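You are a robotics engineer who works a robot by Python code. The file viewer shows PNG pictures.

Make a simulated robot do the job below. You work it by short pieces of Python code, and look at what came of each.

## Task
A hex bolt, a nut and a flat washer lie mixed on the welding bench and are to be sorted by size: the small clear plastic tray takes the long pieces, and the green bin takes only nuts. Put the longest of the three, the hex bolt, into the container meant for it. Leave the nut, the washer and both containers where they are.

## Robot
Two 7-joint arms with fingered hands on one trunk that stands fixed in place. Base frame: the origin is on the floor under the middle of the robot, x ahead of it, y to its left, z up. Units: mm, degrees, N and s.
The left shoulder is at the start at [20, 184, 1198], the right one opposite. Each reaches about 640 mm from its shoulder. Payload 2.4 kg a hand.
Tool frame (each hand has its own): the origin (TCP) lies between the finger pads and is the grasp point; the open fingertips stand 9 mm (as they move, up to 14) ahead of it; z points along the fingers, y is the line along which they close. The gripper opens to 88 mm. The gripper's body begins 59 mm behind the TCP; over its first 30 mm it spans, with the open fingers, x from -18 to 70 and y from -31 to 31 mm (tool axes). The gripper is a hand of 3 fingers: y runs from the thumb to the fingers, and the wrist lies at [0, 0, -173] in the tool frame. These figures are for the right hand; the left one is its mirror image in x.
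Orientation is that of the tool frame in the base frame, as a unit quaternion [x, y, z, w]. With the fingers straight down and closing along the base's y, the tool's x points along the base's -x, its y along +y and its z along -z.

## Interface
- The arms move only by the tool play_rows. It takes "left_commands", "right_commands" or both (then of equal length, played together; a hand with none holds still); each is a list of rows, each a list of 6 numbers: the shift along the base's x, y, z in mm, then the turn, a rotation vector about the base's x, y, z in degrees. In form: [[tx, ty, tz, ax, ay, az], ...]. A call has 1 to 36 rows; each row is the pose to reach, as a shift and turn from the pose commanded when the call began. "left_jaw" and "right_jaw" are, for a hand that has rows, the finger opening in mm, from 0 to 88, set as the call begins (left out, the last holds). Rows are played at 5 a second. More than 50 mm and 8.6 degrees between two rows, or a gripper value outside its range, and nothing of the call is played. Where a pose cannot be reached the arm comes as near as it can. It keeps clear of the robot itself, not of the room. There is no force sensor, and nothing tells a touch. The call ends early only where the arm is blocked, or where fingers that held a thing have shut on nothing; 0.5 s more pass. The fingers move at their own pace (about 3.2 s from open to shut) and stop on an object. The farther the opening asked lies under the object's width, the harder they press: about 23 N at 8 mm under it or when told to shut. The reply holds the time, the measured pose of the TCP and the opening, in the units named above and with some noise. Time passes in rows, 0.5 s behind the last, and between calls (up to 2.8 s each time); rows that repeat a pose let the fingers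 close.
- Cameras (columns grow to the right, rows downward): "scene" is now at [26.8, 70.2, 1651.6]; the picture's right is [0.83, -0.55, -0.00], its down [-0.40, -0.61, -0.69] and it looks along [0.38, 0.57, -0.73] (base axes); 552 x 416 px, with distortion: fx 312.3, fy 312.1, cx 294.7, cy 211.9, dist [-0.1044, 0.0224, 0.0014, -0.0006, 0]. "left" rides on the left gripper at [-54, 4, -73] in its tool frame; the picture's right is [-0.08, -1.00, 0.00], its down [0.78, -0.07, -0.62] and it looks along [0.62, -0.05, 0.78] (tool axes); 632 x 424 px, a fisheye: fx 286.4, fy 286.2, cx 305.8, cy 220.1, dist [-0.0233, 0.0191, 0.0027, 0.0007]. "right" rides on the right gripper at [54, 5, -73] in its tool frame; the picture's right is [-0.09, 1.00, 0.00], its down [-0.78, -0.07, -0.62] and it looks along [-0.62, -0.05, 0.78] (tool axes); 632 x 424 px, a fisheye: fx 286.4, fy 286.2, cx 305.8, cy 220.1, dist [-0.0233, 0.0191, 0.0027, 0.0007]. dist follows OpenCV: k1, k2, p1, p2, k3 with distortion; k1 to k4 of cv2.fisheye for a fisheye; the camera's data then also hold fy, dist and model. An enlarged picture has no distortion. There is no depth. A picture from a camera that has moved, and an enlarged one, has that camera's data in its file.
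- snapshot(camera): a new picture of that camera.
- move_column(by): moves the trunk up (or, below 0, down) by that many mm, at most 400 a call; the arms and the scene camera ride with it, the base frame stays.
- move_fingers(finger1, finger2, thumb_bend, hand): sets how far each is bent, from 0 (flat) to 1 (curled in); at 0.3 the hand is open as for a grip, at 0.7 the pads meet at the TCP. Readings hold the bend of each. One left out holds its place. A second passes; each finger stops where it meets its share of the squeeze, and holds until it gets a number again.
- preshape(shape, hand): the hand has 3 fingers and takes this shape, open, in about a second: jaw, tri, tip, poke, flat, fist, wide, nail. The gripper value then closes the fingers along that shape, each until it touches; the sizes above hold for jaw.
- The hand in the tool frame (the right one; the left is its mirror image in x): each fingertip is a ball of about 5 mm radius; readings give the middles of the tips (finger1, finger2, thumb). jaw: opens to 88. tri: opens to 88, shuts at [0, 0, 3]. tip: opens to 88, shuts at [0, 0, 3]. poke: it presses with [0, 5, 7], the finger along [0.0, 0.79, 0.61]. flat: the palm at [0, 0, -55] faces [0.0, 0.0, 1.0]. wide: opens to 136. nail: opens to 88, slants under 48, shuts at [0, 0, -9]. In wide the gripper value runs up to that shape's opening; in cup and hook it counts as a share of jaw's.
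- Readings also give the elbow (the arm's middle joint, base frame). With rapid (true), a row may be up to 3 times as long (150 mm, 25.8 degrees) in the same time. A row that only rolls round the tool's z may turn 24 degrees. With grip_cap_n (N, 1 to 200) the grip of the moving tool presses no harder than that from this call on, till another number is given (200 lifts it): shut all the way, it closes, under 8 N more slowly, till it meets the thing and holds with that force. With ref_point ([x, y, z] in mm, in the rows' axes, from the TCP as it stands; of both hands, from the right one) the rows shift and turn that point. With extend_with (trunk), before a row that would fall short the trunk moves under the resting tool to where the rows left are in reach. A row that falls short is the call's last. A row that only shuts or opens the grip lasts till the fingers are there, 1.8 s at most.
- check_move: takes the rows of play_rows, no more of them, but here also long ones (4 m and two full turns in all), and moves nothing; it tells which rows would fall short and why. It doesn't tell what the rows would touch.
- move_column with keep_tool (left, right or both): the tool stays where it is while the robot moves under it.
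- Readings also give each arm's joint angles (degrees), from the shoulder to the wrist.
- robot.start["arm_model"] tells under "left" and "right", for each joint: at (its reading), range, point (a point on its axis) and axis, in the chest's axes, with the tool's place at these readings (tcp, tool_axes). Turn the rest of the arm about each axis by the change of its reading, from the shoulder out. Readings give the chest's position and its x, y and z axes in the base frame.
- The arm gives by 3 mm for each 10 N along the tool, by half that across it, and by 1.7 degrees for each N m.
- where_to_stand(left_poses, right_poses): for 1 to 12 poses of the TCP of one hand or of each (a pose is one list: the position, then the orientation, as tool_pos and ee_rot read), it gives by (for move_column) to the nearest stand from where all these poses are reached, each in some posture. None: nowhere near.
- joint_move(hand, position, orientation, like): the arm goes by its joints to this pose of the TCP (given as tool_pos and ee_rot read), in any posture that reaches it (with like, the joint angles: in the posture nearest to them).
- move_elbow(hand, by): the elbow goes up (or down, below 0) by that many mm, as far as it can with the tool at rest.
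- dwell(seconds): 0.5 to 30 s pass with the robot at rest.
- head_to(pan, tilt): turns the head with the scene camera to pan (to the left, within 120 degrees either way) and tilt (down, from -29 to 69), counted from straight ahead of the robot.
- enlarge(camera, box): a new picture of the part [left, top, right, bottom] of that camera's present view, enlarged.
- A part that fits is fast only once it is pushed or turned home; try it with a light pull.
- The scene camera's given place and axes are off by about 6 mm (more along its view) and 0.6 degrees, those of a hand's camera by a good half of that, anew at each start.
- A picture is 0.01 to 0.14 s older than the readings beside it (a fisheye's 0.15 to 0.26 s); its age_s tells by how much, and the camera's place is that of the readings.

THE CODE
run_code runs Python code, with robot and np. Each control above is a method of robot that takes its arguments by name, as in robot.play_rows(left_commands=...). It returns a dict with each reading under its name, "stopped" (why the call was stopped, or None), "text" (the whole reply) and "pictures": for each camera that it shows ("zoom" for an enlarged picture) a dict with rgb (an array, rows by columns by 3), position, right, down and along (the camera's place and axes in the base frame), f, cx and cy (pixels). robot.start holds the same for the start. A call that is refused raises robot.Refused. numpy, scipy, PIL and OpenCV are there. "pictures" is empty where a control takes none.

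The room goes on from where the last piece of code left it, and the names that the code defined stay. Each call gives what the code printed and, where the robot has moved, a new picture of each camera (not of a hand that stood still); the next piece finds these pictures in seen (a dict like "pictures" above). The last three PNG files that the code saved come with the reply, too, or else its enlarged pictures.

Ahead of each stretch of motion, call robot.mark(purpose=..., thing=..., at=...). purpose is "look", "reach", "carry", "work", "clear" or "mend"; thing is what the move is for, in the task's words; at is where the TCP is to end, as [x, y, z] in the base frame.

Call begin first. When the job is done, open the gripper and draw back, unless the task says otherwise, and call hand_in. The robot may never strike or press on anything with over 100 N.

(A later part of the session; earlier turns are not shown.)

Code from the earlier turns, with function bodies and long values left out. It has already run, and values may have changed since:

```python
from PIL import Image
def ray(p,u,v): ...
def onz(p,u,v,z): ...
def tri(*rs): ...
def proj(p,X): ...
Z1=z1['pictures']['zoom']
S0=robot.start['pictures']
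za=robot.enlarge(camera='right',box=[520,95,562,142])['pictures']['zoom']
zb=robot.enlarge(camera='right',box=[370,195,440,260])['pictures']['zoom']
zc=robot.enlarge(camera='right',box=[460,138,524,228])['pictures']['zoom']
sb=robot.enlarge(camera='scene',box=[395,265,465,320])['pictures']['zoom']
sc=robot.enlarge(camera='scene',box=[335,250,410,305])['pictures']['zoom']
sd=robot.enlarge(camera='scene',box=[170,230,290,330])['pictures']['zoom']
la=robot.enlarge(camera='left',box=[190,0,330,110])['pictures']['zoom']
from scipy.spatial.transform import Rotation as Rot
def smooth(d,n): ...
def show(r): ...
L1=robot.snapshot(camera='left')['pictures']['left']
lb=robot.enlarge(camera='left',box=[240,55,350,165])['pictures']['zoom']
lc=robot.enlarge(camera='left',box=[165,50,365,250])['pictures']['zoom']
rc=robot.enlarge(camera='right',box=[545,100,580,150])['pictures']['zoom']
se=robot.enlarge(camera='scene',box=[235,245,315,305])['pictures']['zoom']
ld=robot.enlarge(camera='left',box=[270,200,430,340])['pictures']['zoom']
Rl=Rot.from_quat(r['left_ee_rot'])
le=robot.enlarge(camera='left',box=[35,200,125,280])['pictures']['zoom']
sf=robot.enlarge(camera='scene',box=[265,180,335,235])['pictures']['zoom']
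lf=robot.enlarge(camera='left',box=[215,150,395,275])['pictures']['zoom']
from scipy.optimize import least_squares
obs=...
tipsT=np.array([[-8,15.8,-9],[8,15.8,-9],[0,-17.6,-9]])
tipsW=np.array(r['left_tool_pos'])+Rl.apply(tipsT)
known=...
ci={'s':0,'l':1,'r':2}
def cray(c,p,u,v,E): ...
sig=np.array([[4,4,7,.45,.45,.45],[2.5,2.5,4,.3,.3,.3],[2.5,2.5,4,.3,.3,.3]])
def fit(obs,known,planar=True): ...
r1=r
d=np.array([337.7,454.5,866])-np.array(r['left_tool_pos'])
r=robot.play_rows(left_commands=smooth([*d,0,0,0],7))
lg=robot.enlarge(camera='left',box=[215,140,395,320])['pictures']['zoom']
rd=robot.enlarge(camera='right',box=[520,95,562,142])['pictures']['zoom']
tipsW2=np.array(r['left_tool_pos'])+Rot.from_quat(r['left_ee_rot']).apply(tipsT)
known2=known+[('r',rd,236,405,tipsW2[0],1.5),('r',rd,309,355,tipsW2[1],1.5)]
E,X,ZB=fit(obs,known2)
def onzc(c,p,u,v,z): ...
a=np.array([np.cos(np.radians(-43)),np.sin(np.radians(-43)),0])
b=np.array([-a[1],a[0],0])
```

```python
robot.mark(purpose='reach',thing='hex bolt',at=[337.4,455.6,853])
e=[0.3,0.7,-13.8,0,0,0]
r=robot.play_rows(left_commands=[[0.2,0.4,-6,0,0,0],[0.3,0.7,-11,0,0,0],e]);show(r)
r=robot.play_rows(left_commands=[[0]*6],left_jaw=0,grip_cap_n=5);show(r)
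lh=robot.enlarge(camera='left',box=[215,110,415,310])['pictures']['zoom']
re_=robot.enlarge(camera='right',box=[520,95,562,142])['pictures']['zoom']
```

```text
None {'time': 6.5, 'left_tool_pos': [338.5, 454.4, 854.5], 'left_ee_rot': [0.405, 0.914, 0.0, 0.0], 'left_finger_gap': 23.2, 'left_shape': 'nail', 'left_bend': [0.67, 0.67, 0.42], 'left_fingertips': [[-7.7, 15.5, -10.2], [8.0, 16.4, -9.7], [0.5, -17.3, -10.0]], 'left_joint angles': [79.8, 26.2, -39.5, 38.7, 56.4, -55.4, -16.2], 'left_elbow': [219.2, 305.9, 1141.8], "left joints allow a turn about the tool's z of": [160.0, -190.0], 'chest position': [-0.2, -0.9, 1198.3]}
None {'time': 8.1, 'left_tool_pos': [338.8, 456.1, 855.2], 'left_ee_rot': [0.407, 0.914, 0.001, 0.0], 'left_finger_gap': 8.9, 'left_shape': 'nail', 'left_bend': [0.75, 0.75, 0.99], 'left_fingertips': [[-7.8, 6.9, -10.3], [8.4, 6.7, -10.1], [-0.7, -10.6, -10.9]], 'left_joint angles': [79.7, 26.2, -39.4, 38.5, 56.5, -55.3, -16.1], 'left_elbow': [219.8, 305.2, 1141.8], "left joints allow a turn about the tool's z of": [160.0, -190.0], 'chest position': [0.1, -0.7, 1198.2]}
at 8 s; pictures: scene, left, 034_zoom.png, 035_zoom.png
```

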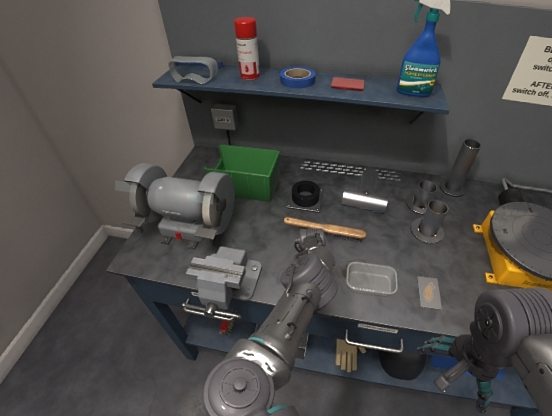

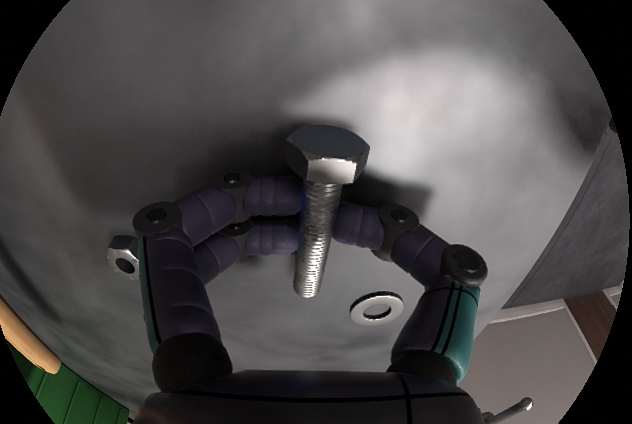

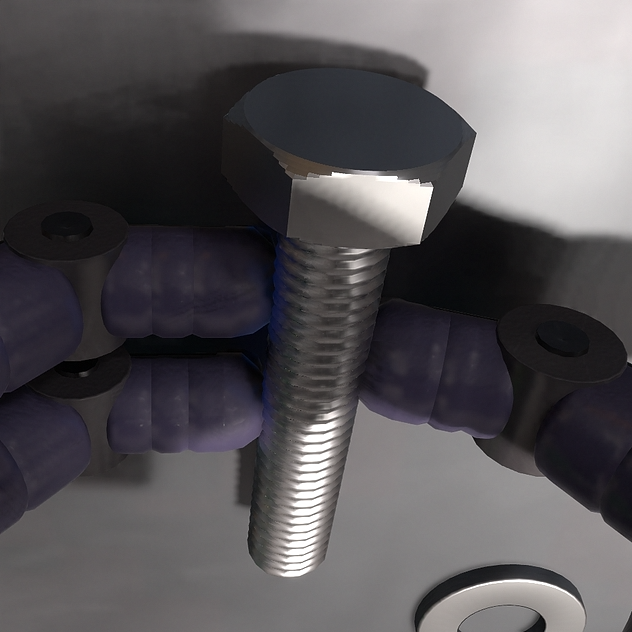

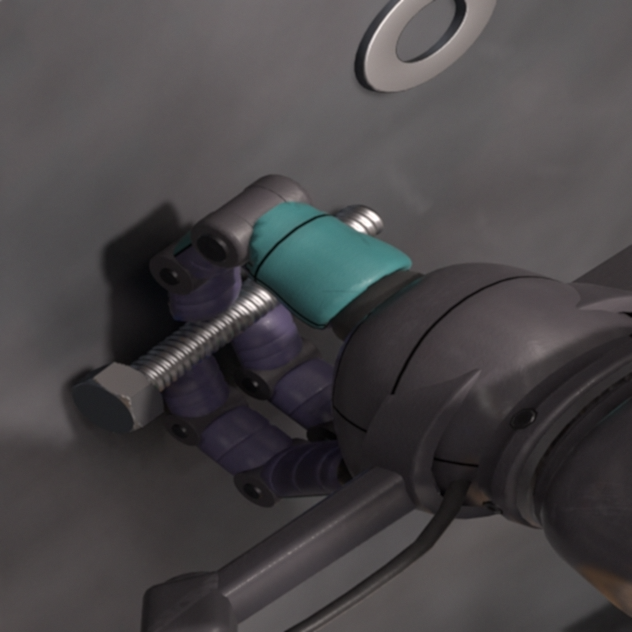

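```python
p=np.array(r['left_tool_pos'])
for z in (858,):
    f=lambda c,p,pts:[(round(onzc(c,p,u,v,z)@a),round(onzc(c,p,u,v,z)@b)) for u,v in pts]
    print('floor of tray',f('s',sc,[(104,230),(400,270),(410,270),(250,190),(250,177),(250,330),(250,338)]),f('r',zc,[(120,165),(300,150),(230,335)]))
for tgt in ([464,334,862],[456,339,862]):
    d=np.array(tgt)-p
    print(robot.check_move(left_commands=[[0,0,70,0,0,0],[d[0],d[1],70,0,0,0],[*d,0,0,0]])['text'])
    print(robot.where_to_stand(left_poses=[[*tgt,*r['left_ee_rot']],[tgt[0],tgt[1],930,*r['left_ee_rot']]])['text'])
```

```text
floor of tray [(54, 565), (172, 567), (176, 567), (113, 594), (113, 601), (113, 530), (113, 526)] [(87, 530), (53, 567), (96, 610)]
left hand would fall short: row 2, 3 (row 2: the arm is stretched; short by 38.0 mm and 0.0 degrees; no clear posture reaches the last pose from here; with extend_with the robot looks for a place from which the rows are in reach)
left fingertips at the last pose, as now bent (base frame): [[474.0, 331.0, 869.0], [463.0, 343.0, 869.0], [456.0, 325.0, 870.0]]
by: None
left hand would fall short: row 2, 3 (row 2: the arm is stretched; short by 27.0 mm and 0.0 degrees; the last pose is in reach with the trunk moved by -150.0 mm; with extend_with the robot looks for a place from which the rows are in reach)
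left fingertips at the last pose, as now bent (base frame): [[466.0, 336.0, 869.0], [455.0, 348.0, 869.0], [448.0, 330.0, 870.0]]
by: None
at 8 s; pictures: scene
```

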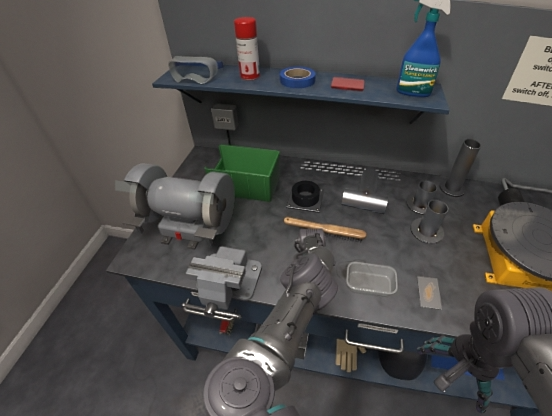

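```python
L3=robot.snapshot(camera='left')['pictures']['left']
def intool(P,u,v,x,rr):
    o,d=cray('l',P,u,v,E);R=Rot.from_quat(rr['left_ee_rot']).inv()
    o=R.apply(o-np.array(rr['left_tool_pos']));d=R.apply(d)
    return (o+d*(x-o[0])/d[0]).round(1)
for n,u,v,x in [('th dist',399,216,-7),('th mid',466,262,-8),('th mid edge',488,266,-7),('th base',452,365,-8),('th base edge',478,365,0),('f dist',234,181,-15),('f mid',157,216,-16),('f mid edge',133,219,-15),('f base edge',154,365,-8),('th dist edge',399,204,-7),('f dist edge',234,171,-15)]:
    print(n,intool(L3,u,v,x,r))
for n,u,v,x in [('th dist',418,216,-7),('th mid',476,268,-8),('th mid edge',496,272,-7),('f dist',200,180,-15),('f mid',131,225,-16),('f mid edge',108,229,-15)]:
    print('open22',n,intool(L1,u,v,x,r1))
```

```text
th dist [ -7. -22. -17.]
th mid [ -8.  -34.9 -34.3]
th mid edge [ -7.  -42.5 -34.6]
th base [ -8.  -21.7 -58.8]
th base edge [  0.  -33.7 -56.8]
f dist [-15.   19.6 -19. ]
f mid [-16.   32.  -34.6]
f mid edge [-15.   37.8 -34.9]
f base edge [ -8.   25.8 -60.2]
th dist edge [ -7.  -23.6 -11.3]
f dist edge [-15.   20.5 -14.4]
open22 th dist [ -7.  -28.9 -15. ]
open22 th mid [ -8.  -38.1 -35.1]
open22 th mid edge [ -7.  -45.2 -35.6]
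open22 f dist [-15.   27.3 -17.8]
open22 f mid [-16.   36.2 -36.5]
open22 f mid edge [-15.   42.  -37.2]
at 8 s; pictures: none, as the robot has not moved
```

```python
R0=Rot.from_quat(r['left_ee_rot']);p=np.array(r['left_tool_pos'])
bh=R0.inv().apply(onzc('l',lh,352,116,866.4)-p);bt=R0.inv().apply(onzc('l',lh,288,546,862.6)-p)
print('bolt in tool',bh.round(1),bt.round(1))
u=np.array([np.cos(np.radians(20)),np.sin(np.radians(20)),0])
Rt=Rot.from_rotvec(np.cross(u,[0,0,1])*np.radians(16.5))*Rot.from_euler('z',80,degrees=True)
R1=Rt*R0;print('tool z',R1.apply([0,0,1]).round(3))
T=105*a+564*b+np.array([0,0,868.]);print(T)
pts={'head':bh,'tip':bt,'th mid1':[-8,-45,-35],'th mid2':[8,-45,-35],'f mid1':[-16,42,-37],'f mid2':[16,42,-37],'th dist':[7,-29,-10],'f dist':[15,27,-12],'ftip':[13,16,-4],'cam':[-70,0,-59],'body1':[18,31,-59],'body2':[18,-31,-59]}
for n,q in pts.items():
    W=T+R1.apply(q);print(n,round(W@a),round(W@b),round(W[2]))
H=T+np.array([0,0,62.])
n=13;w=np.array([1,2.2,3.3,4,4,4,4,4,4,4,3.3,2.2,1]);s=np.cumsum(w)/w.sum()
d=H-p;rv=np.degrees(Rt.as_rotvec())
zs=[34,46,58,68,75,79,81,82,81,80,78,76,d[2]]
carry=[[0,0,8,0,0,0],[0,0,16,0,0,0],[0,0,24,0,0,0]]+[[d[0]*k,d[1]*k,z,*(rv*k)] for k,z in zip(s,zs)]
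carry=np.array(carry,float).round(2).tolist()
print(rv,d)
print(robot.check_move(left_commands=carry+[[*(T-p),*rv]])['text'])
```

```text
bolt in tool [-23.4  -1.5 -11.2] [36.  -2.  -7.4]
tool z [ 0.265  0.098 -0.959]
[461.43921375 340.87365991 868.        ]
head 111 582 885
tip 97 528 865
th mid1 146 551 906
th mid2 142 536 902
f mid1 64 581 906
f mid2 56 551 897
th dist 130 547 877
f dist 74 554 874
ftip 86 555 867
cam 114 614 944
body1 63 541 918
body2 123 524 921
[ -6.12625914 -16.83175864  79.40792386] [ 122.63921375 -115.22634009   74.8       ]
every row is in reach
left fingertips at the last pose, as now bent (base frame): [[461.0, 348.0, 876.0], [448.0, 340.0, 872.0], [463.0, 329.0, 876.0]]
at 8 s; pictures: scene
```

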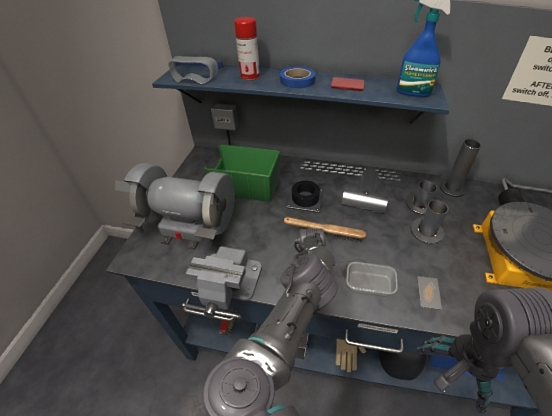

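```python
Rt=Rot.from_rotvec(np.cross(u,[0,0,1])*np.radians(17.5))*Rot.from_euler('z',58,degrees=True)
R1=Rt*R0
T=107*a+570*b+np.array([0,0,868.]);print(T)
for n,q in pts.items():
    W=T+R1.apply(q);print(n,round(W@a),round(W@b),round(W[2]))
H=T+np.array([0,0,58.])
w=np.array([1,2.4,3.6,4,4,4,4,3.6,2.4,1]);s=np.cumsum(w)/w.sum()
d=H-p;rv=np.degrees(Rt.as_rotvec())
zs=[36,51,65,74,79,81,80,78,75,d[2]]
carry=[[0,0,8,0,0,0],[0,0,16,0,0,0],[0,0,24,0,0,0]]+[[d[0]*k,d[1]*k,z,*(rv*k)] for k,z in zip(s,zs)]
carry=np.array(carry,float).round(2).tolist()
for c in carry:
    Rr=Rot.from_rotvec(np.radians(c[3:]))*R0
    W=p+np.array(c[:3])+Rr.apply(np.array(list(pts.values()),float))
    print(round((W@a).max()),round(W[:,2].min()),end=' | ')
print(robot.check_move(left_commands=carry+[[*(T-p-[0,0,4]),*rv]])['text'])
```

```text
[466.99391131 343.8977854  868.        ]
head 120 584 886
tip 87 540 864
th mid1 143 540 901
th mid2 134 528 897
f mid1 78 597 910
f mid2 59 573 901
th dist 125 545 874
f dist 75 571 876
ftip 86 569 869
cam 140 607 945
body1 64 559 921
body2 113 522 917
6 867 | 6 875 | 6 883 | 12 895 | 24 910 | 42 924 | 61 933 | 79 936 | 96 937 | 113 934 | 127 931 | 137 927 | 143 922 | every row is in reach
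left fingertips at the last pose, as now bent (base frame): [[470.0, 349.0, 873.0], [455.0, 347.0, 868.0], [465.0, 331.0, 871.0]]
at 8 s; pictures: scene
```

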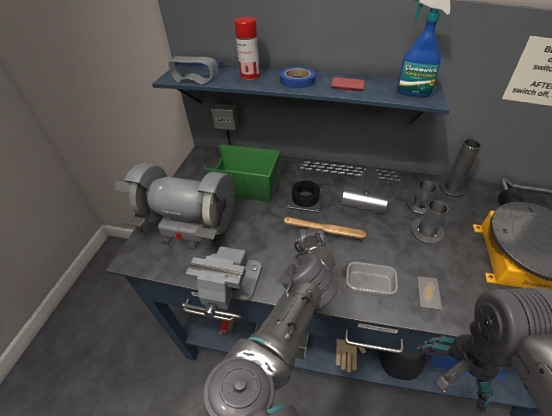

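```python
robot.mark(purpose='carry',thing='hex bolt',at=T.round(0).tolist())
r=robot.play_rows(left_commands=carry);show(r)
L4=robot.snapshot(camera='left')['pictures']['left']
li=robot.enlarge(camera='left',box=[130,20,470,330])['pictures']['zoom']
sg=robot.enlarge(camera='scene',box=[325,235,420,305])['pictures']['zoom']
rf=robot.enlarge(camera='right',box=[460,138,535,228])['pictures']['zoom']
```

```text
stopped in row 12 (left hand): the held thing left the tool; the commanded pose is now the measured one {'time': 10.8, 'left_tool_pos': [457.6, 350.2, 926.5], 'left_ee_rot': [-0.054, 0.988, 0.04, 0.138], 'left_finger_gap': 0.1, 'left_shape': 'nail', 'left_bend': [0.78, 0.78, 0.98], 'left_fingertips': [[-8.3, 0.7, -9.0], [8.2, 1.7, -10.4], [0.1, -3.8, -11.4]], 'left_joint angles': [94.4, 1.6, -46.0, 55.5, 68.2, -43.7, 43.5], 'left_elbow': [259.5, 209.5, 1196.1], "left joints allow a turn about the tool's z of": [270.0, -130.0], 'chest position': [0.5, -0.3, 1197.9]}
at 11 s; pictures: scene, left, 049_zoom.png, 050_zoom.png, 051_zoom.png
```

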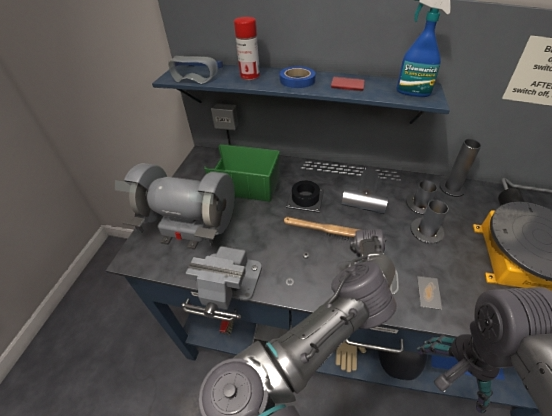

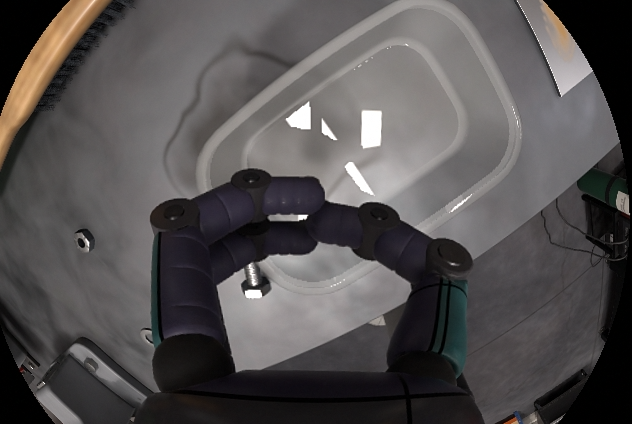

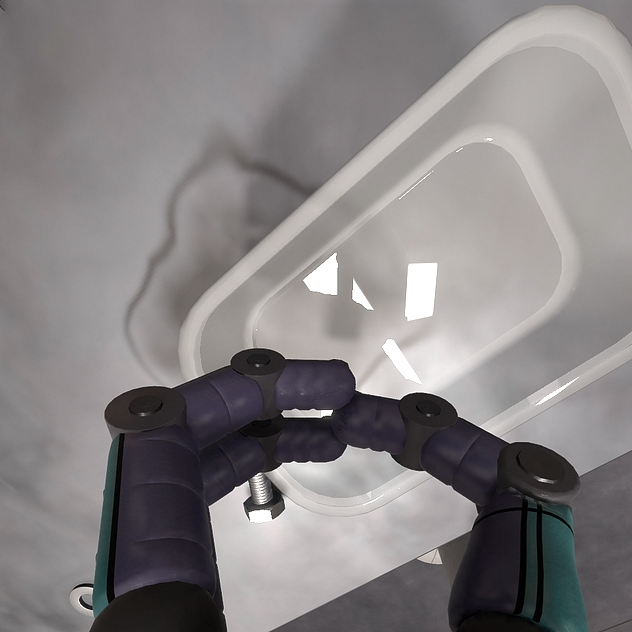

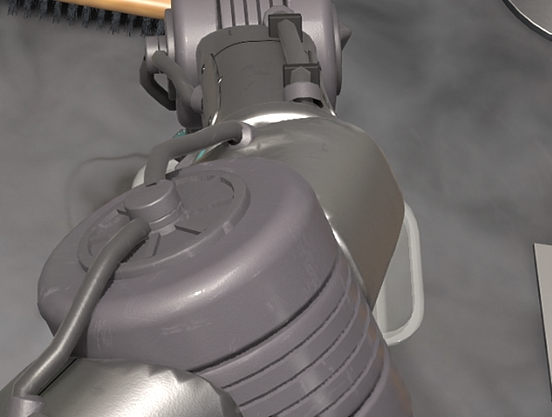

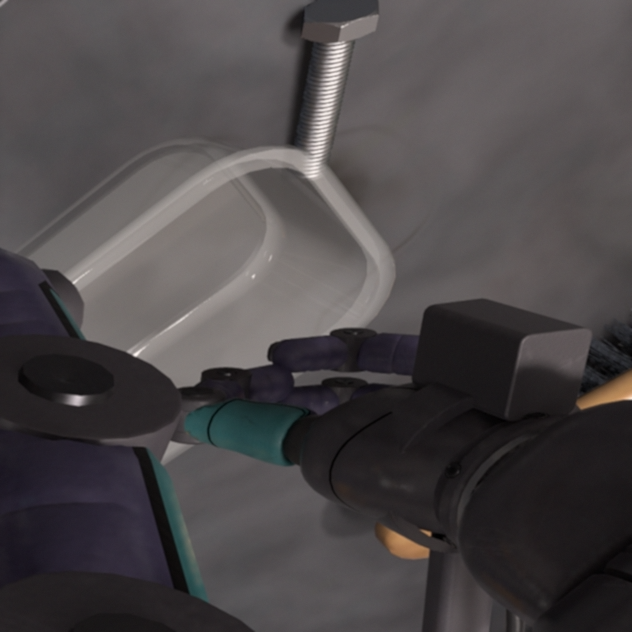

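```python
r4=r
o=robot.enlarge(camera='right',box=[480,115,520,160]);rg=o['pictures']['zoom'];print(o['text'][:300])
lj=robot.enlarge(camera='left',box=[200,215,310,320])['pictures']['zoom']
rh=robot.enlarge(camera='right',box=[470,75,565,200])['pictures']['zoom']
```

```text
7.80 times; it has an f, cx and cy of its own
at 11 s; pictures: 053_zoom.png, 054_zoom.png, 055_zoom.png
```

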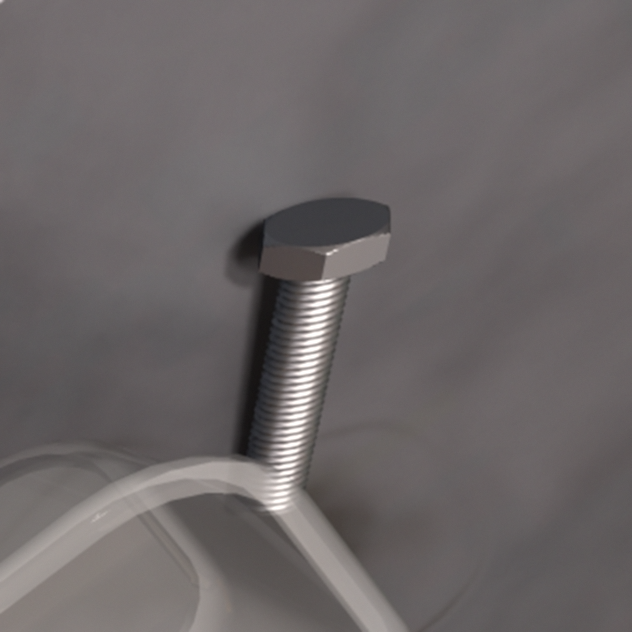

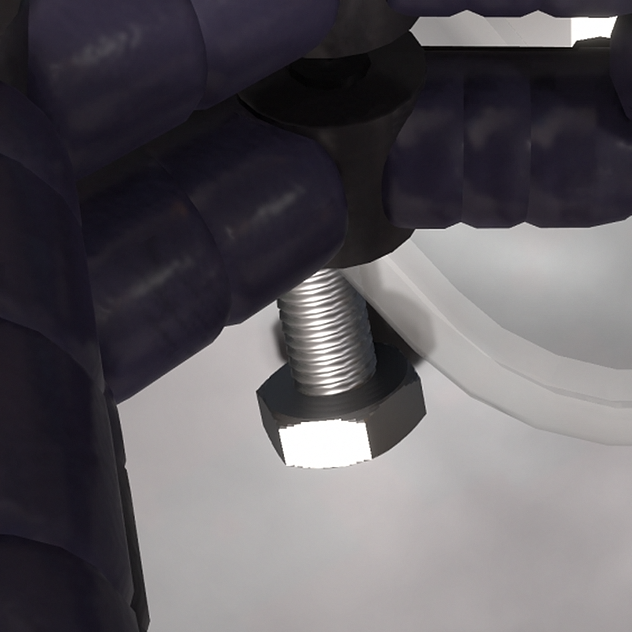

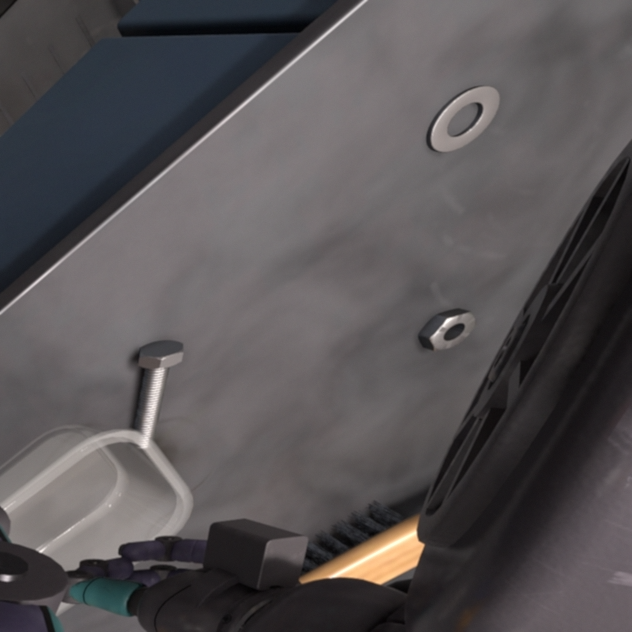

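```python
ab=lambda W:(round(W@a,1),round(W@b,1),round(W[2],1))
hd=onzc('r',rg,327,222,866.4);tp=onzc('r',rg,273,499,862.8)
print(hd.round(1),tp.round(1),ab(hd),ab(tp),np.linalg.norm(hd-tp),np.degrees(np.arctan2(*(tp-hd)[1::-1])))
print('head top facet from left cam',onzc('l',lj,326,443,874.5).round(1),'shank',onzc('l',lj,323,300,865).round(1))
print('nut',onzc('r',rh,454,331,866.2).round(1),'washer',onzc('r',rh,465,119,860).round(1))
print('tray rim now (right)',[ab(onzc('r',rf,u_,v_,900)) for u_,v_ in [(360,205),(170,203),(300,148),(394,265)]])
print('tray rim now (left)',[ab(onzc('l',L4,u_,v_,900)) for u_,v_ in [(197,170),(215,128),(300,60),(380,12),(470,30),(515,110),(505,178),(440,228),(350,283),(310,293),(270,277)]])
print('tray floor (left)',[ab(onzc('l',L4,u_,v_,860)) for u_,v_ in [(248,160),(300,100),(370,57),(430,62),(457,120),(440,162),(400,193)]])
print(tri(cray('l',li,250,450,E),cray('r',rg,273,499,E)))
```

```text
[367.  377.2 866.4] [421.3 392.8 862.8] (np.float64(11.2), np.float64(526.2), np.float64(866.4)) (np.float64(40.3), np.float64(574.6), np.float64(862.8)) 56.59426968089136 16.012269180162136
head top facet from left cam [374.6 369.6 874.5] shank [386.5 373.4 865. ]
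nut [371.4 521.9 866.2] washer [278.9 472.7 860. ]
tray rim now (right) [(np.float64(43.6), np.float64(562.7), np.float64(900.0)), (np.float64(78.8), np.float64(516.4), np.float64(900.0)), (np.float64(46.4), np.float64(530.0), np.float64(900.0)), (np.float64(46.1), np.float64(592.0), np.float64(900.0))]
tray rim now (left) [(np.float64(58.2), np.float64(599.4), np.float64(900.0)), (np.float64(75.7), np.float64(607.8), np.float64(900.0)), (np.float64(118.2), np.float64(608.8), np.float64(900.0)), (np.float64(155.6), np.float64(608.7), np.float64(900.0)), (np.float64(186.8), np.float64(585.2), np.float64(900.0)), (np.float64(189.5), np.float64(545.1), np.float64(900.0)), (np.float64(170.2), np.float64(519.7), np.float64(900.0)), (np.float64(129.8), np.float64(517.5), np.float64(900.0)), (np.float64(81.0), np.float64(517.3), np.float64(900.0)), (np.float64(62.2), np.float64(523.2), np.float64(900.0)), (np.float64(52.1), np.float64(541.1), np.float64(900.0))]
tray floor (left) [(np.float64(66.5), np.float64(588.9), np.float64(860.0)), (np.float64(108.0), np.float64(598.3), np.float64(860.0)), (np.float64(151.5), np.float64(597.3), np.float64(860.0)), (np.float64(179.3), np.float64(578.9), np.float64(860.0)), (np.float64(176.2), np.float64(543.5), np.float64(860.0)), (np.float64(154.7), np.float64(528.1), np.float64(860.0)), (np.float64(125.0), np.float64(525.6), np.float64(860.0))]
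(array([411.4, 376.5, 882.7]), [0.2, 0.2])
at 11 s; pictures: none, as the robot has not moved
```

```python
r=robot.dwell(seconds=0.5);show(r)
L5=robot.snapshot(camera='left')['pictures']['left']
print(L4['position'],L4['along'],lj['position'],L5['position'],L5['along'])
rg2=robot.enlarge(camera='right',box=[480,115,520,160])['pictures']['zoom']
lj2=robot.enlarge(camera='left',box=[200,215,310,320])['pictures']['zoom']
lk=robot.enlarge(camera='left',box=[60,210,170,360])['pictures']['zoom']
print(za['position'],za['along'],za['right'],rg['position'],rg['along'],rg2['position'],rg2['along'],rg2['right'])
```

```text
None {'time': 11.3, 'left_tool_pos': [457.4, 350.3, 926.5], 'left_ee_rot': [-0.051, 0.988, 0.039, 0.137], 'left_finger_gap': 0.1, 'left_shape': 'nail', 'left_bend': [0.78, 0.78, 0.97], 'left_fingertips': [[-8.3, 2.0, -9.1], [8.0, 1.9, -9.5], [0.2, -3.7, -9.9]], 'left_joint angles': [94.4, 1.7, -46.0, 55.6, 68.2, -43.7, 43.3], 'left_elbow': [259.5, 209.5, 1196.1], 'chest position': [0.4, -0.3, 1198.0]}
[ 488.8  353.5 1011.8] [-0.3761 -0.0384 -0.9259] [ 488.8  353.5 1011.8] [ 488.7  353.6 1011.7] [-0.3763 -0.0373 -0.9258]
[ 217.9   49.7 1280.5] [ 0.6207 -0.0516 -0.7823] [8.360e-02 9.965e-01 6.000e-04] [ 218.3   49.8 1280.3] [ 0.6205 -0.0517 -0.7825] [ 218.3   49.9 1280.2] [ 0.6205 -0.0517 -0.7825] [8.370e-02 9.965e-01 5.000e-04]
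at 11 s; pictures: scene, 058_zoom.png, 059_zoom.png, 060_zoom.png
```

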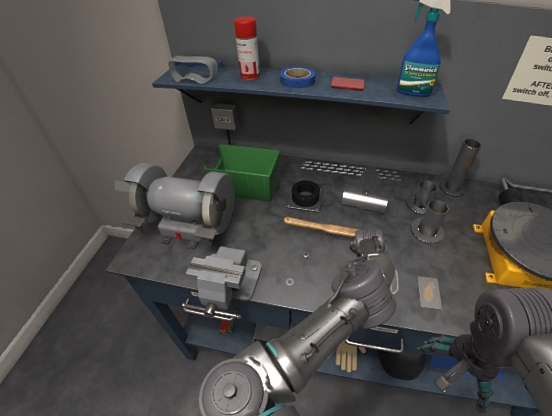

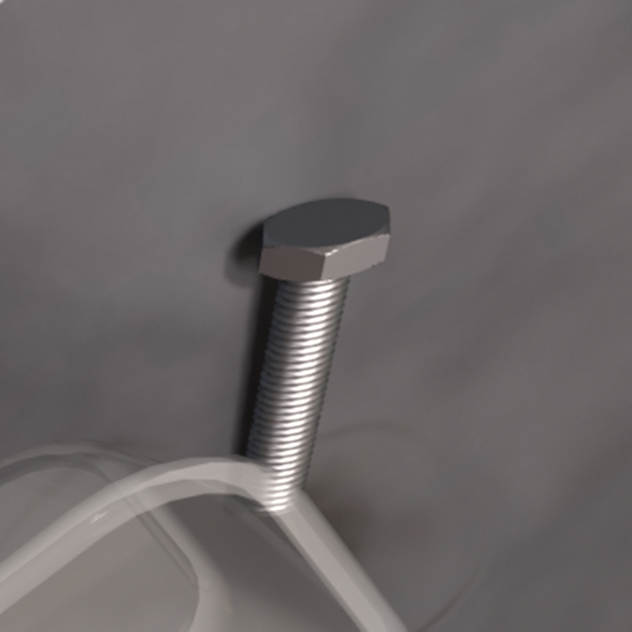

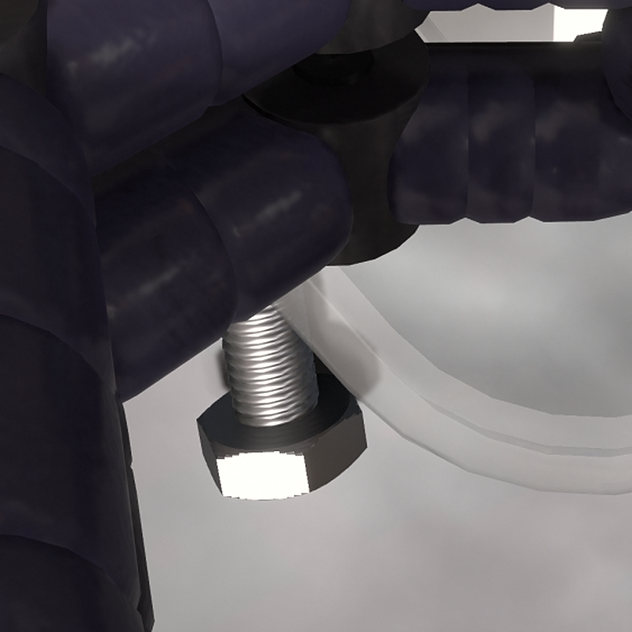

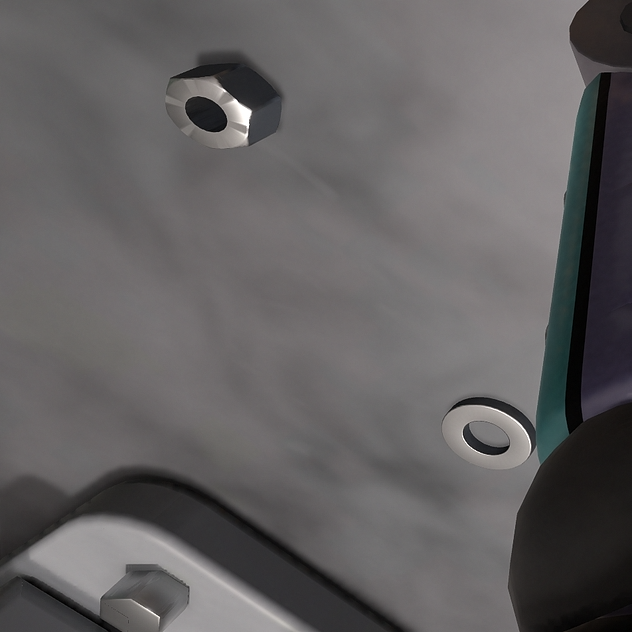

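```python
print('head top facet from left cam',onzc('l',lj2,263,475,874.5).round(1),'shank',onzc('l',lj2,268,340,865).round(1))
print('nut',onzc('l',lk,206,114,866.2).round(1),'washer',onzc('l',lk,486,437,860).round(1))
Image.fromarray(L5['rgb']).resize((1264,848),Image.LANCZOS).save('L5.png')
```

```text
head top facet from left cam [368.6 376.4 874.5] shank [379.8 379.4 865. ]
nut [370.3 519.6 866.2] washer [277.6 470.6 860. ]
at 11 s; pictures: L5.png
```

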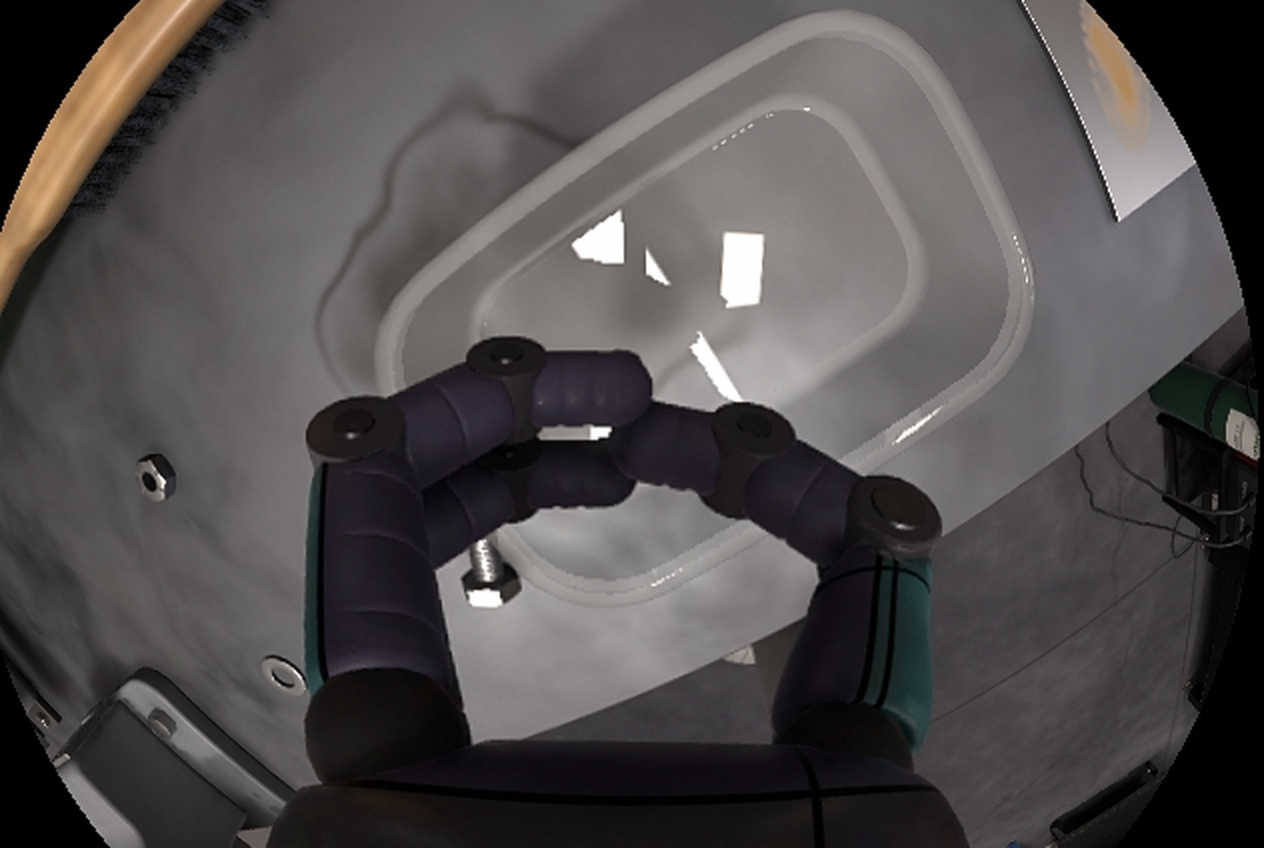

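```python
rimpx=[(375,360),(385,310),(420,265),(520,183),(640,105),(760,35),(810,13),(860,13),(910,40),(955,95),(1005,190),(1032,270),(1030,330),(1000,385),(940,432),(860,483),(740,555),(680,590),(630,606),(590,605),(545,592),(515,566),(495,540)]
rim=np.array([ab(onzc('l',L5,(u_-.5)/2,(v_-.5)/2,900)) for u_,v_ in rimpx]);print(rim[:,:2].tolist())
flpx=[(478,330),(500,285),(600,210),(720,140),(800,105),(850,140),(900,230),(905,295),(860,340),(790,385)]
fl=np.array([ab(onzc('l',L5,(u_-.5)/2,(v_-.5)/2,860)) for u_,v_ in flpx]);print(fl[:,:2].tolist())
print('bench edge',[ab(onzc('l',L5,u_/2,v_/2,858)) for u_,v_ in [(480,733),(800,620),(1000,490),(1230,315)]])
for z in (894,897,900,903):
    print(z,[tuple(map(float,ab(onzc('l',L5,(u_-.5)/2,(v_-.5)/2,z))[:2])) for u_,v_ in [(495,540),(640,105),(1005,190),(740,555)]],[tuple(map(float,ab(onzc('r',rg2,u_,v_,z))[:2])) for u_,v_ in [(355,555),(30,560)]])
```

```text
[[51.5, 599.2], [60.6, 605.8], [72.8, 608.0], [98.7, 608.0], [125.9, 607.0], [153.9, 606.8], [165.9, 605.9], [175.7, 601.3], [182.5, 591.7], [185.3, 577.3], [185.8, 554.1], [184.2, 534.7], [177.6, 522.3], [164.3, 514.9], [145.1, 513.9], [122.4, 514.5], [89.9, 514.7], [73.0, 514.4], [60.4, 517.2], [52.5, 522.9], [45.7, 532.2], [44.6, 542.2], [45.3, 550.4]]
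[[60.6, 590.1], [73.2, 596.1], [106.3, 596.3], [142.6, 594.3], [166.8, 591.4], [173.7, 576.6], [173.3, 548.2], [165.3, 531.4], [146.6, 527.6], [122.3, 527.8]]
bench edge [(np.float64(-54.5), np.float64(463.9), np.float64(858.0)), (np.float64(85.7), np.float64(447.6), np.float64(858.0)), (np.float64(171.7), np.float64(448.8), np.float64(858.0)), (np.float64(313.3), np.float64(441.2), np.float64(858.0))]
894 [(41.7, 548.3), (126.7, 608.0), (189.9, 552.2), (88.7, 510.6)] [(42.5, 567.9), (79.3, 522.2)]
897 [(43.5, 549.3), (126.3, 607.5), (187.8, 553.1), (89.3, 512.7)] [(43.2, 564.9), (79.7, 519.6)]
900 [(45.3, 550.4), (125.9, 607.0), (185.8, 554.1), (89.9, 514.7)] [(43.8, 561.9), (80.0, 516.9)]
903 [(47.1, 551.5), (125.5, 606.6), (183.8, 555.1), (90.5, 516.8)] [(44.5, 558.9), (80.4, 514.3)]
at 11 s; pictures: none, as the robot has not moved
```

```python
L0=S0['left']
for n,u_,v_,x in [('f tip',162,163,-8),('f dist',147,175,-15),('f mid',134,224,-16),('f base',191,362,-12),('th tip',446,203,0),('th dist',459,216,-7),('th mid',464,266,-8),('th base',428,365,-4)]:
    print(n,intool(L0,u_,v_,x,robot.start))
print('nut,washer at start (right cam)',onzc('r',za,408,443,866.2).round(1),onzc('r',za,429,27,860).round(1))
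Image.fromarray(np.clip((lh['rgb'][200:480,180:460]/255.)**0.55*255,0,255).astype(np.uint8)).resize((840,840),Image.LANCZOS).save('lh.png')
Image.fromarray(np.clip((re_['rgb'][200:520,50:370]/255.)**0.55*255,0,255).astype(np.uint8)).resize((840,840),Image.LANCZOS).save('re.png')
sh=robot.enlarge(camera='scene',box=[410,315,520,415])['pictures']['zoom']
Image.fromarray(sh['rgb']).save('sh.png')
```

```text
f tip [-8.  49.3  3.2]
f dist [-15.   43.5 -16.3]
f mid [-16.   36.5 -36.3]
f base [-12.   18.9 -59.3]
th tip [  0. -49.   4.]
th dist [ -7.  -43.  -13.4]
th mid [ -8.  -34.  -34.6]
th base [ -4.  -19.6 -55.9]
nut,washer at start (right cam) [371.6 521.8 866.2] [278.8 472.4 860. ]
at 11 s; pictures: lh.png, re.png, sh.png
```

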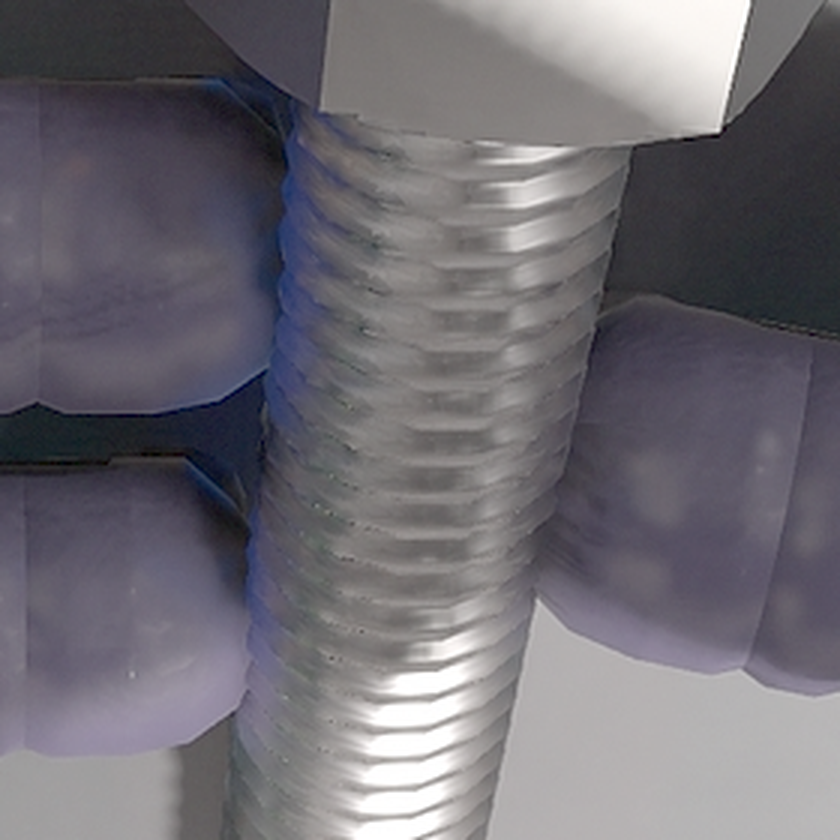

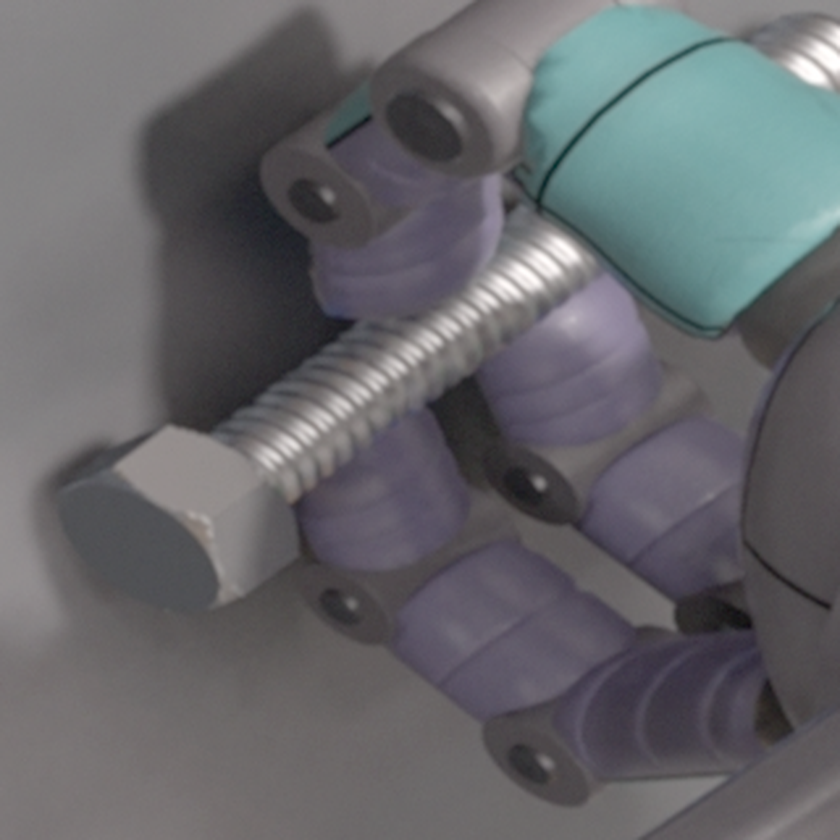

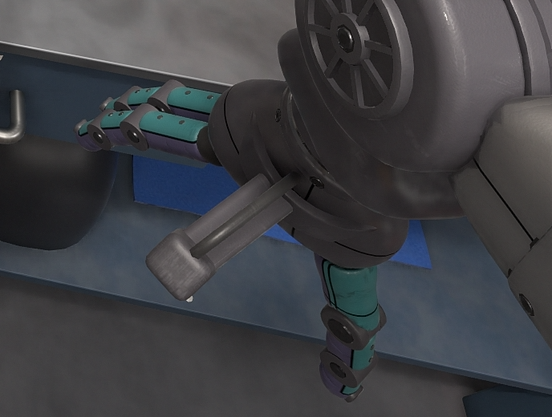

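```python
def Rdown(psi): return Rot.from_euler('z',psi,degrees=True)*Rot.from_quat([0,1,0,0])
def delta(r,P,R):
    return np.r_[np.array(P,float)-np.array(r['left_tool_pos']),np.degrees((R*Rot.from_quat(r['left_ee_rot']).inv()).as_rotvec())]
robot.mark(purpose='mend',thing='hex bolt',at=[386,384,868])
r=robot.preshape(shape='jaw',hand='left');show(r)
r=robot.play_rows(left_commands=smooth(delta(r,[386,384,918],Rdown(8)),9),left_jaw=20,grip_cap_n=12);show(r)
L6=robot.snapshot(camera='left')['pictures']['left']
ll=robot.enlarge(camera='left',box=[170,60,450,340])['pictures']['zoom']
ri=robot.enlarge(camera='right',box=[480,110,560,190])['pictures']['zoom']
```

```text
None {'time': 12.2, 'left_tool_pos': [457.4, 350.4, 926.5], 'left_ee_rot': [-0.051, 0.988, 0.039, 0.137], 'left_finger_gap': 86.3, 'left_shape': 'jaw', 'left_bend': [0.33, 0.33, 0.33], 'left_fingertips': [[-7.7, 45.5, 5.6], [8.8, 46.0, 5.6], [-0.3, -48.3, 2.7]], 'left_joint angles': [94.4, 1.7, -46.0, 55.6, 68.2, -43.7, 43.3], 'left_elbow': [259.5, 209.5, 1196.1], 'chest position': [0.4, -0.3, 1198.0]}
None {'time': 14.5, 'left_tool_pos': [385.5, 382.7, 917.3], 'left_ee_rot': [-0.071, 0.998, 0.002, 0.002], 'left_finger_gap': 19.7, 'left_shape': 'jaw', 'left_bend': [0.61, 0.61, 0.62], 'left_fingertips': [[-7.9, 14.7, 3.6], [7.9, 14.9, 2.9], [0.4, -16.7, 3.5]], 'left_joint angles': [94.3, 8.0, -47.8, 57.5, 59.9, -57.5, 43.0], 'left_elbow': [255.1, 236.9, 1197.9], "left joints allow a turn about the tool's z of": [260.0, -130.0], 'chest position': [0.4, -0.3, 1198.0]}
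at 15 s; pictures: scene, left, 066_zoom.png, 067_zoom.png
```

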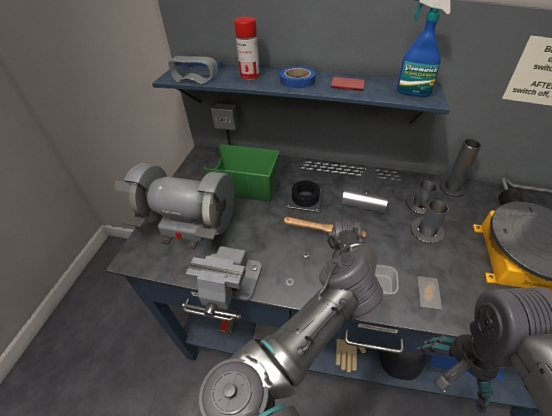

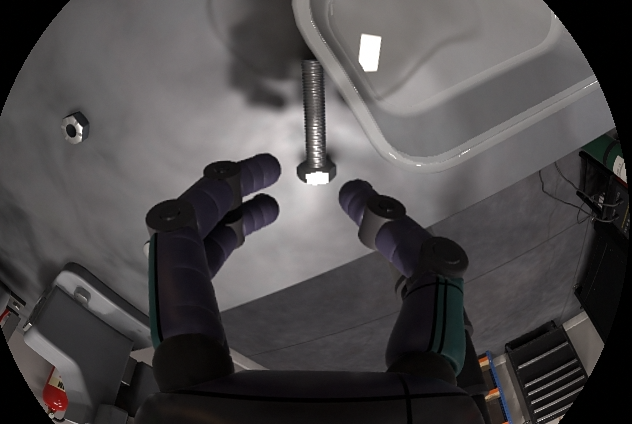

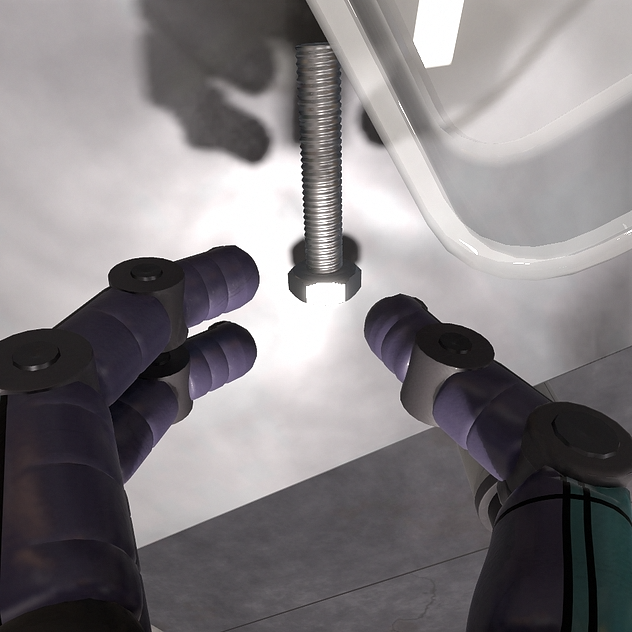

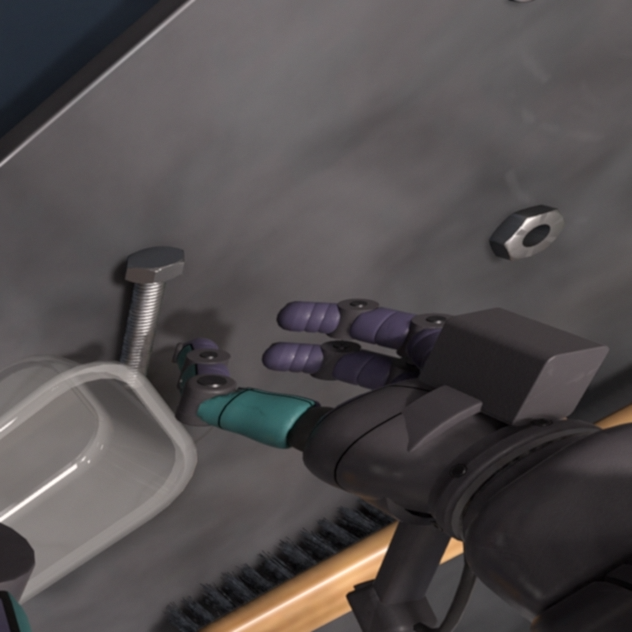

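```python
r6=r
for n,u_,v_,x in [('f tip',227,278,-8),('f2 tip',229,350,8),('f dist',146,275,-14.5),('f mid',36,360,-15.5),('th tip',395,327,0),('th dist',454,345,-6.5),('th dist edge',494,352,-6.5),('th mid',585,434,-7.5)]:
    print(n,intool(ll,u_,v_,x,r))
print('th mid edge',intool(L6,468,258,-7.5,r))
print('head facet',onzc('l',ll,326,293,874.5).round(1),'tip',onzc('l',ll,318,49,862.8).round(1),'neck',onzc('l',ll,324,262,866).round(1))
print(tri(cray('l',ll,326,293,E),cray('l',lj2,263,475,E)),tri(cray('l',ll,318,49,E),cray('r',rg2,273,499,E)))
rimpx2=[(309,5),(345,80),(380,155),(410,210),(440,248),(470,268),(510,278),(550,277),(600,265)]
for z in (894,897,900):
    print(z,[tuple(map(float,ab(onzc('l',ll,u_,v_,z))[:2])) for u_,v_ in rimpx2])
print('base',[tuple(map(float,ab(onzc('l',ll,u_,v_,860))[:2])) for u_,v_ in [(400,70),(430,135),(490,163),(560,147)]],[tuple(map(float,ab(onzc('r',rg2,u_,v_,860))[:2])) for u_,v_ in [(20,448),(70,441),(120,450)]])
```

```text
f tip [-8.  15.3 -2.1]
f2 tip [ 8.  15.3  0.5]
f dist [-14.5  24.3 -14.6]
f mid [-15.5  30.2 -34.6]
th tip [  0.  -13.3  -0.5]
th dist [ -6.5 -18.7 -14.1]
th dist edge [ -6.5 -24.3 -15.2]
th mid [ -7.5 -29.9 -32.1]
th mid edge [ -7.5 -35.4 -33.8]
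head facet [367.5 375.  874.5] tip [418.4 389.6 862.8] neck [371.9 376.4 866. ]
(array([368.5, 375.8, 875.2]), [0.8, 0.8]) (array([419.1, 389.6, 866.9]), [0.3, 0.3])
894 [(43.6, 579.4), (42.9, 567.4), (42.0, 553.5), (41.8, 541.2), (43.3, 530.6), (46.6, 522.9), (52.8, 516.0), (59.9, 511.5), (69.5, 508.4)]
897 [(43.7, 579.5), (43.0, 567.9), (42.1, 554.4), (42.0, 542.5), (43.4, 532.3), (46.6, 524.8), (52.6, 518.1), (59.5, 513.7), (68.7, 510.7)]
900 [(43.7, 579.7), (43.1, 568.5), (42.2, 555.4), (42.1, 543.8), (43.5, 533.9), (46.6, 526.7), (52.3, 520.2), (59.0, 515.9), (68.0, 513.0)]
base [(53.2, 556.4), (52.8, 540.2), (62.4, 525.9), (77.9, 520.0)] [(64.7, 528.6), (58.2, 534.8), (53.1, 544.1)]
at 15 s; pictures: none, as the robot has not moved
```

```python
psi=-9
face=np.array([364.4,374.1]);ax=np.array([np.cos(np.radians(16)),np.sin(np.radians(16))])
vv=np.array([-np.sin(np.radians(psi)),np.cos(np.radians(psi))])
G=face+21.5*ax+3.8*vv;print(G, ll['position']-Rot.from_quat(r['left_ee_rot']).apply([-54.3,4.5,-73.6]))
robot.mark(purpose='mend',thing='hex bolt',at=[*G.round(1),866])
d=delta(r,[*G,869.5],Rdown(psi))
rows=[[d[0]*k,d[1]*k,d[2]*m,*(d[3:]*k)] for k,m in zip([.2,.55,.85,1,1,1,1],[.06,.2,.4,.62,.82,.95,1])]
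r=robot.play_rows(left_commands=np.array(rows).tolist(),left_jaw=24);show(r)
lm=robot.enlarge(camera='left',box=[200,60,480,340])['pictures']['zoom']
rj=robot.enlarge(camera='right',box=[480,115,530,170])['pictures']['zoom']
```

```text
[385.66157743 383.77941884] [384.45701956 383.07308944 918.55256535]
None {'time': 16.2, 'left_tool_pos': [385.7, 384.4, 870.7], 'left_ee_rot': [0.077, 0.997, -0.002, -0.001], 'left_finger_gap': 23.3, 'left_shape': 'jaw', 'left_bend': [0.59, 0.59, 0.6], 'left_fingertips': [[-8.3, 18.3, 3.0], [8.4, 16.2, 3.9], [0.1, -18.0, 3.7]], 'left_joint angles': [84.6, 12.9, -43.0, 44.6, 57.4, -55.7, 31.8], 'left_elbow': [243.2, 254.2, 1157.5], "left joints allow a turn about the tool's z of": [220.0, -140.0], 'chest position': [0.4, -0.3, 1197.9]}
at 16 s; pictures: scene, left, 070_zoom.png, 071_zoom.png
```

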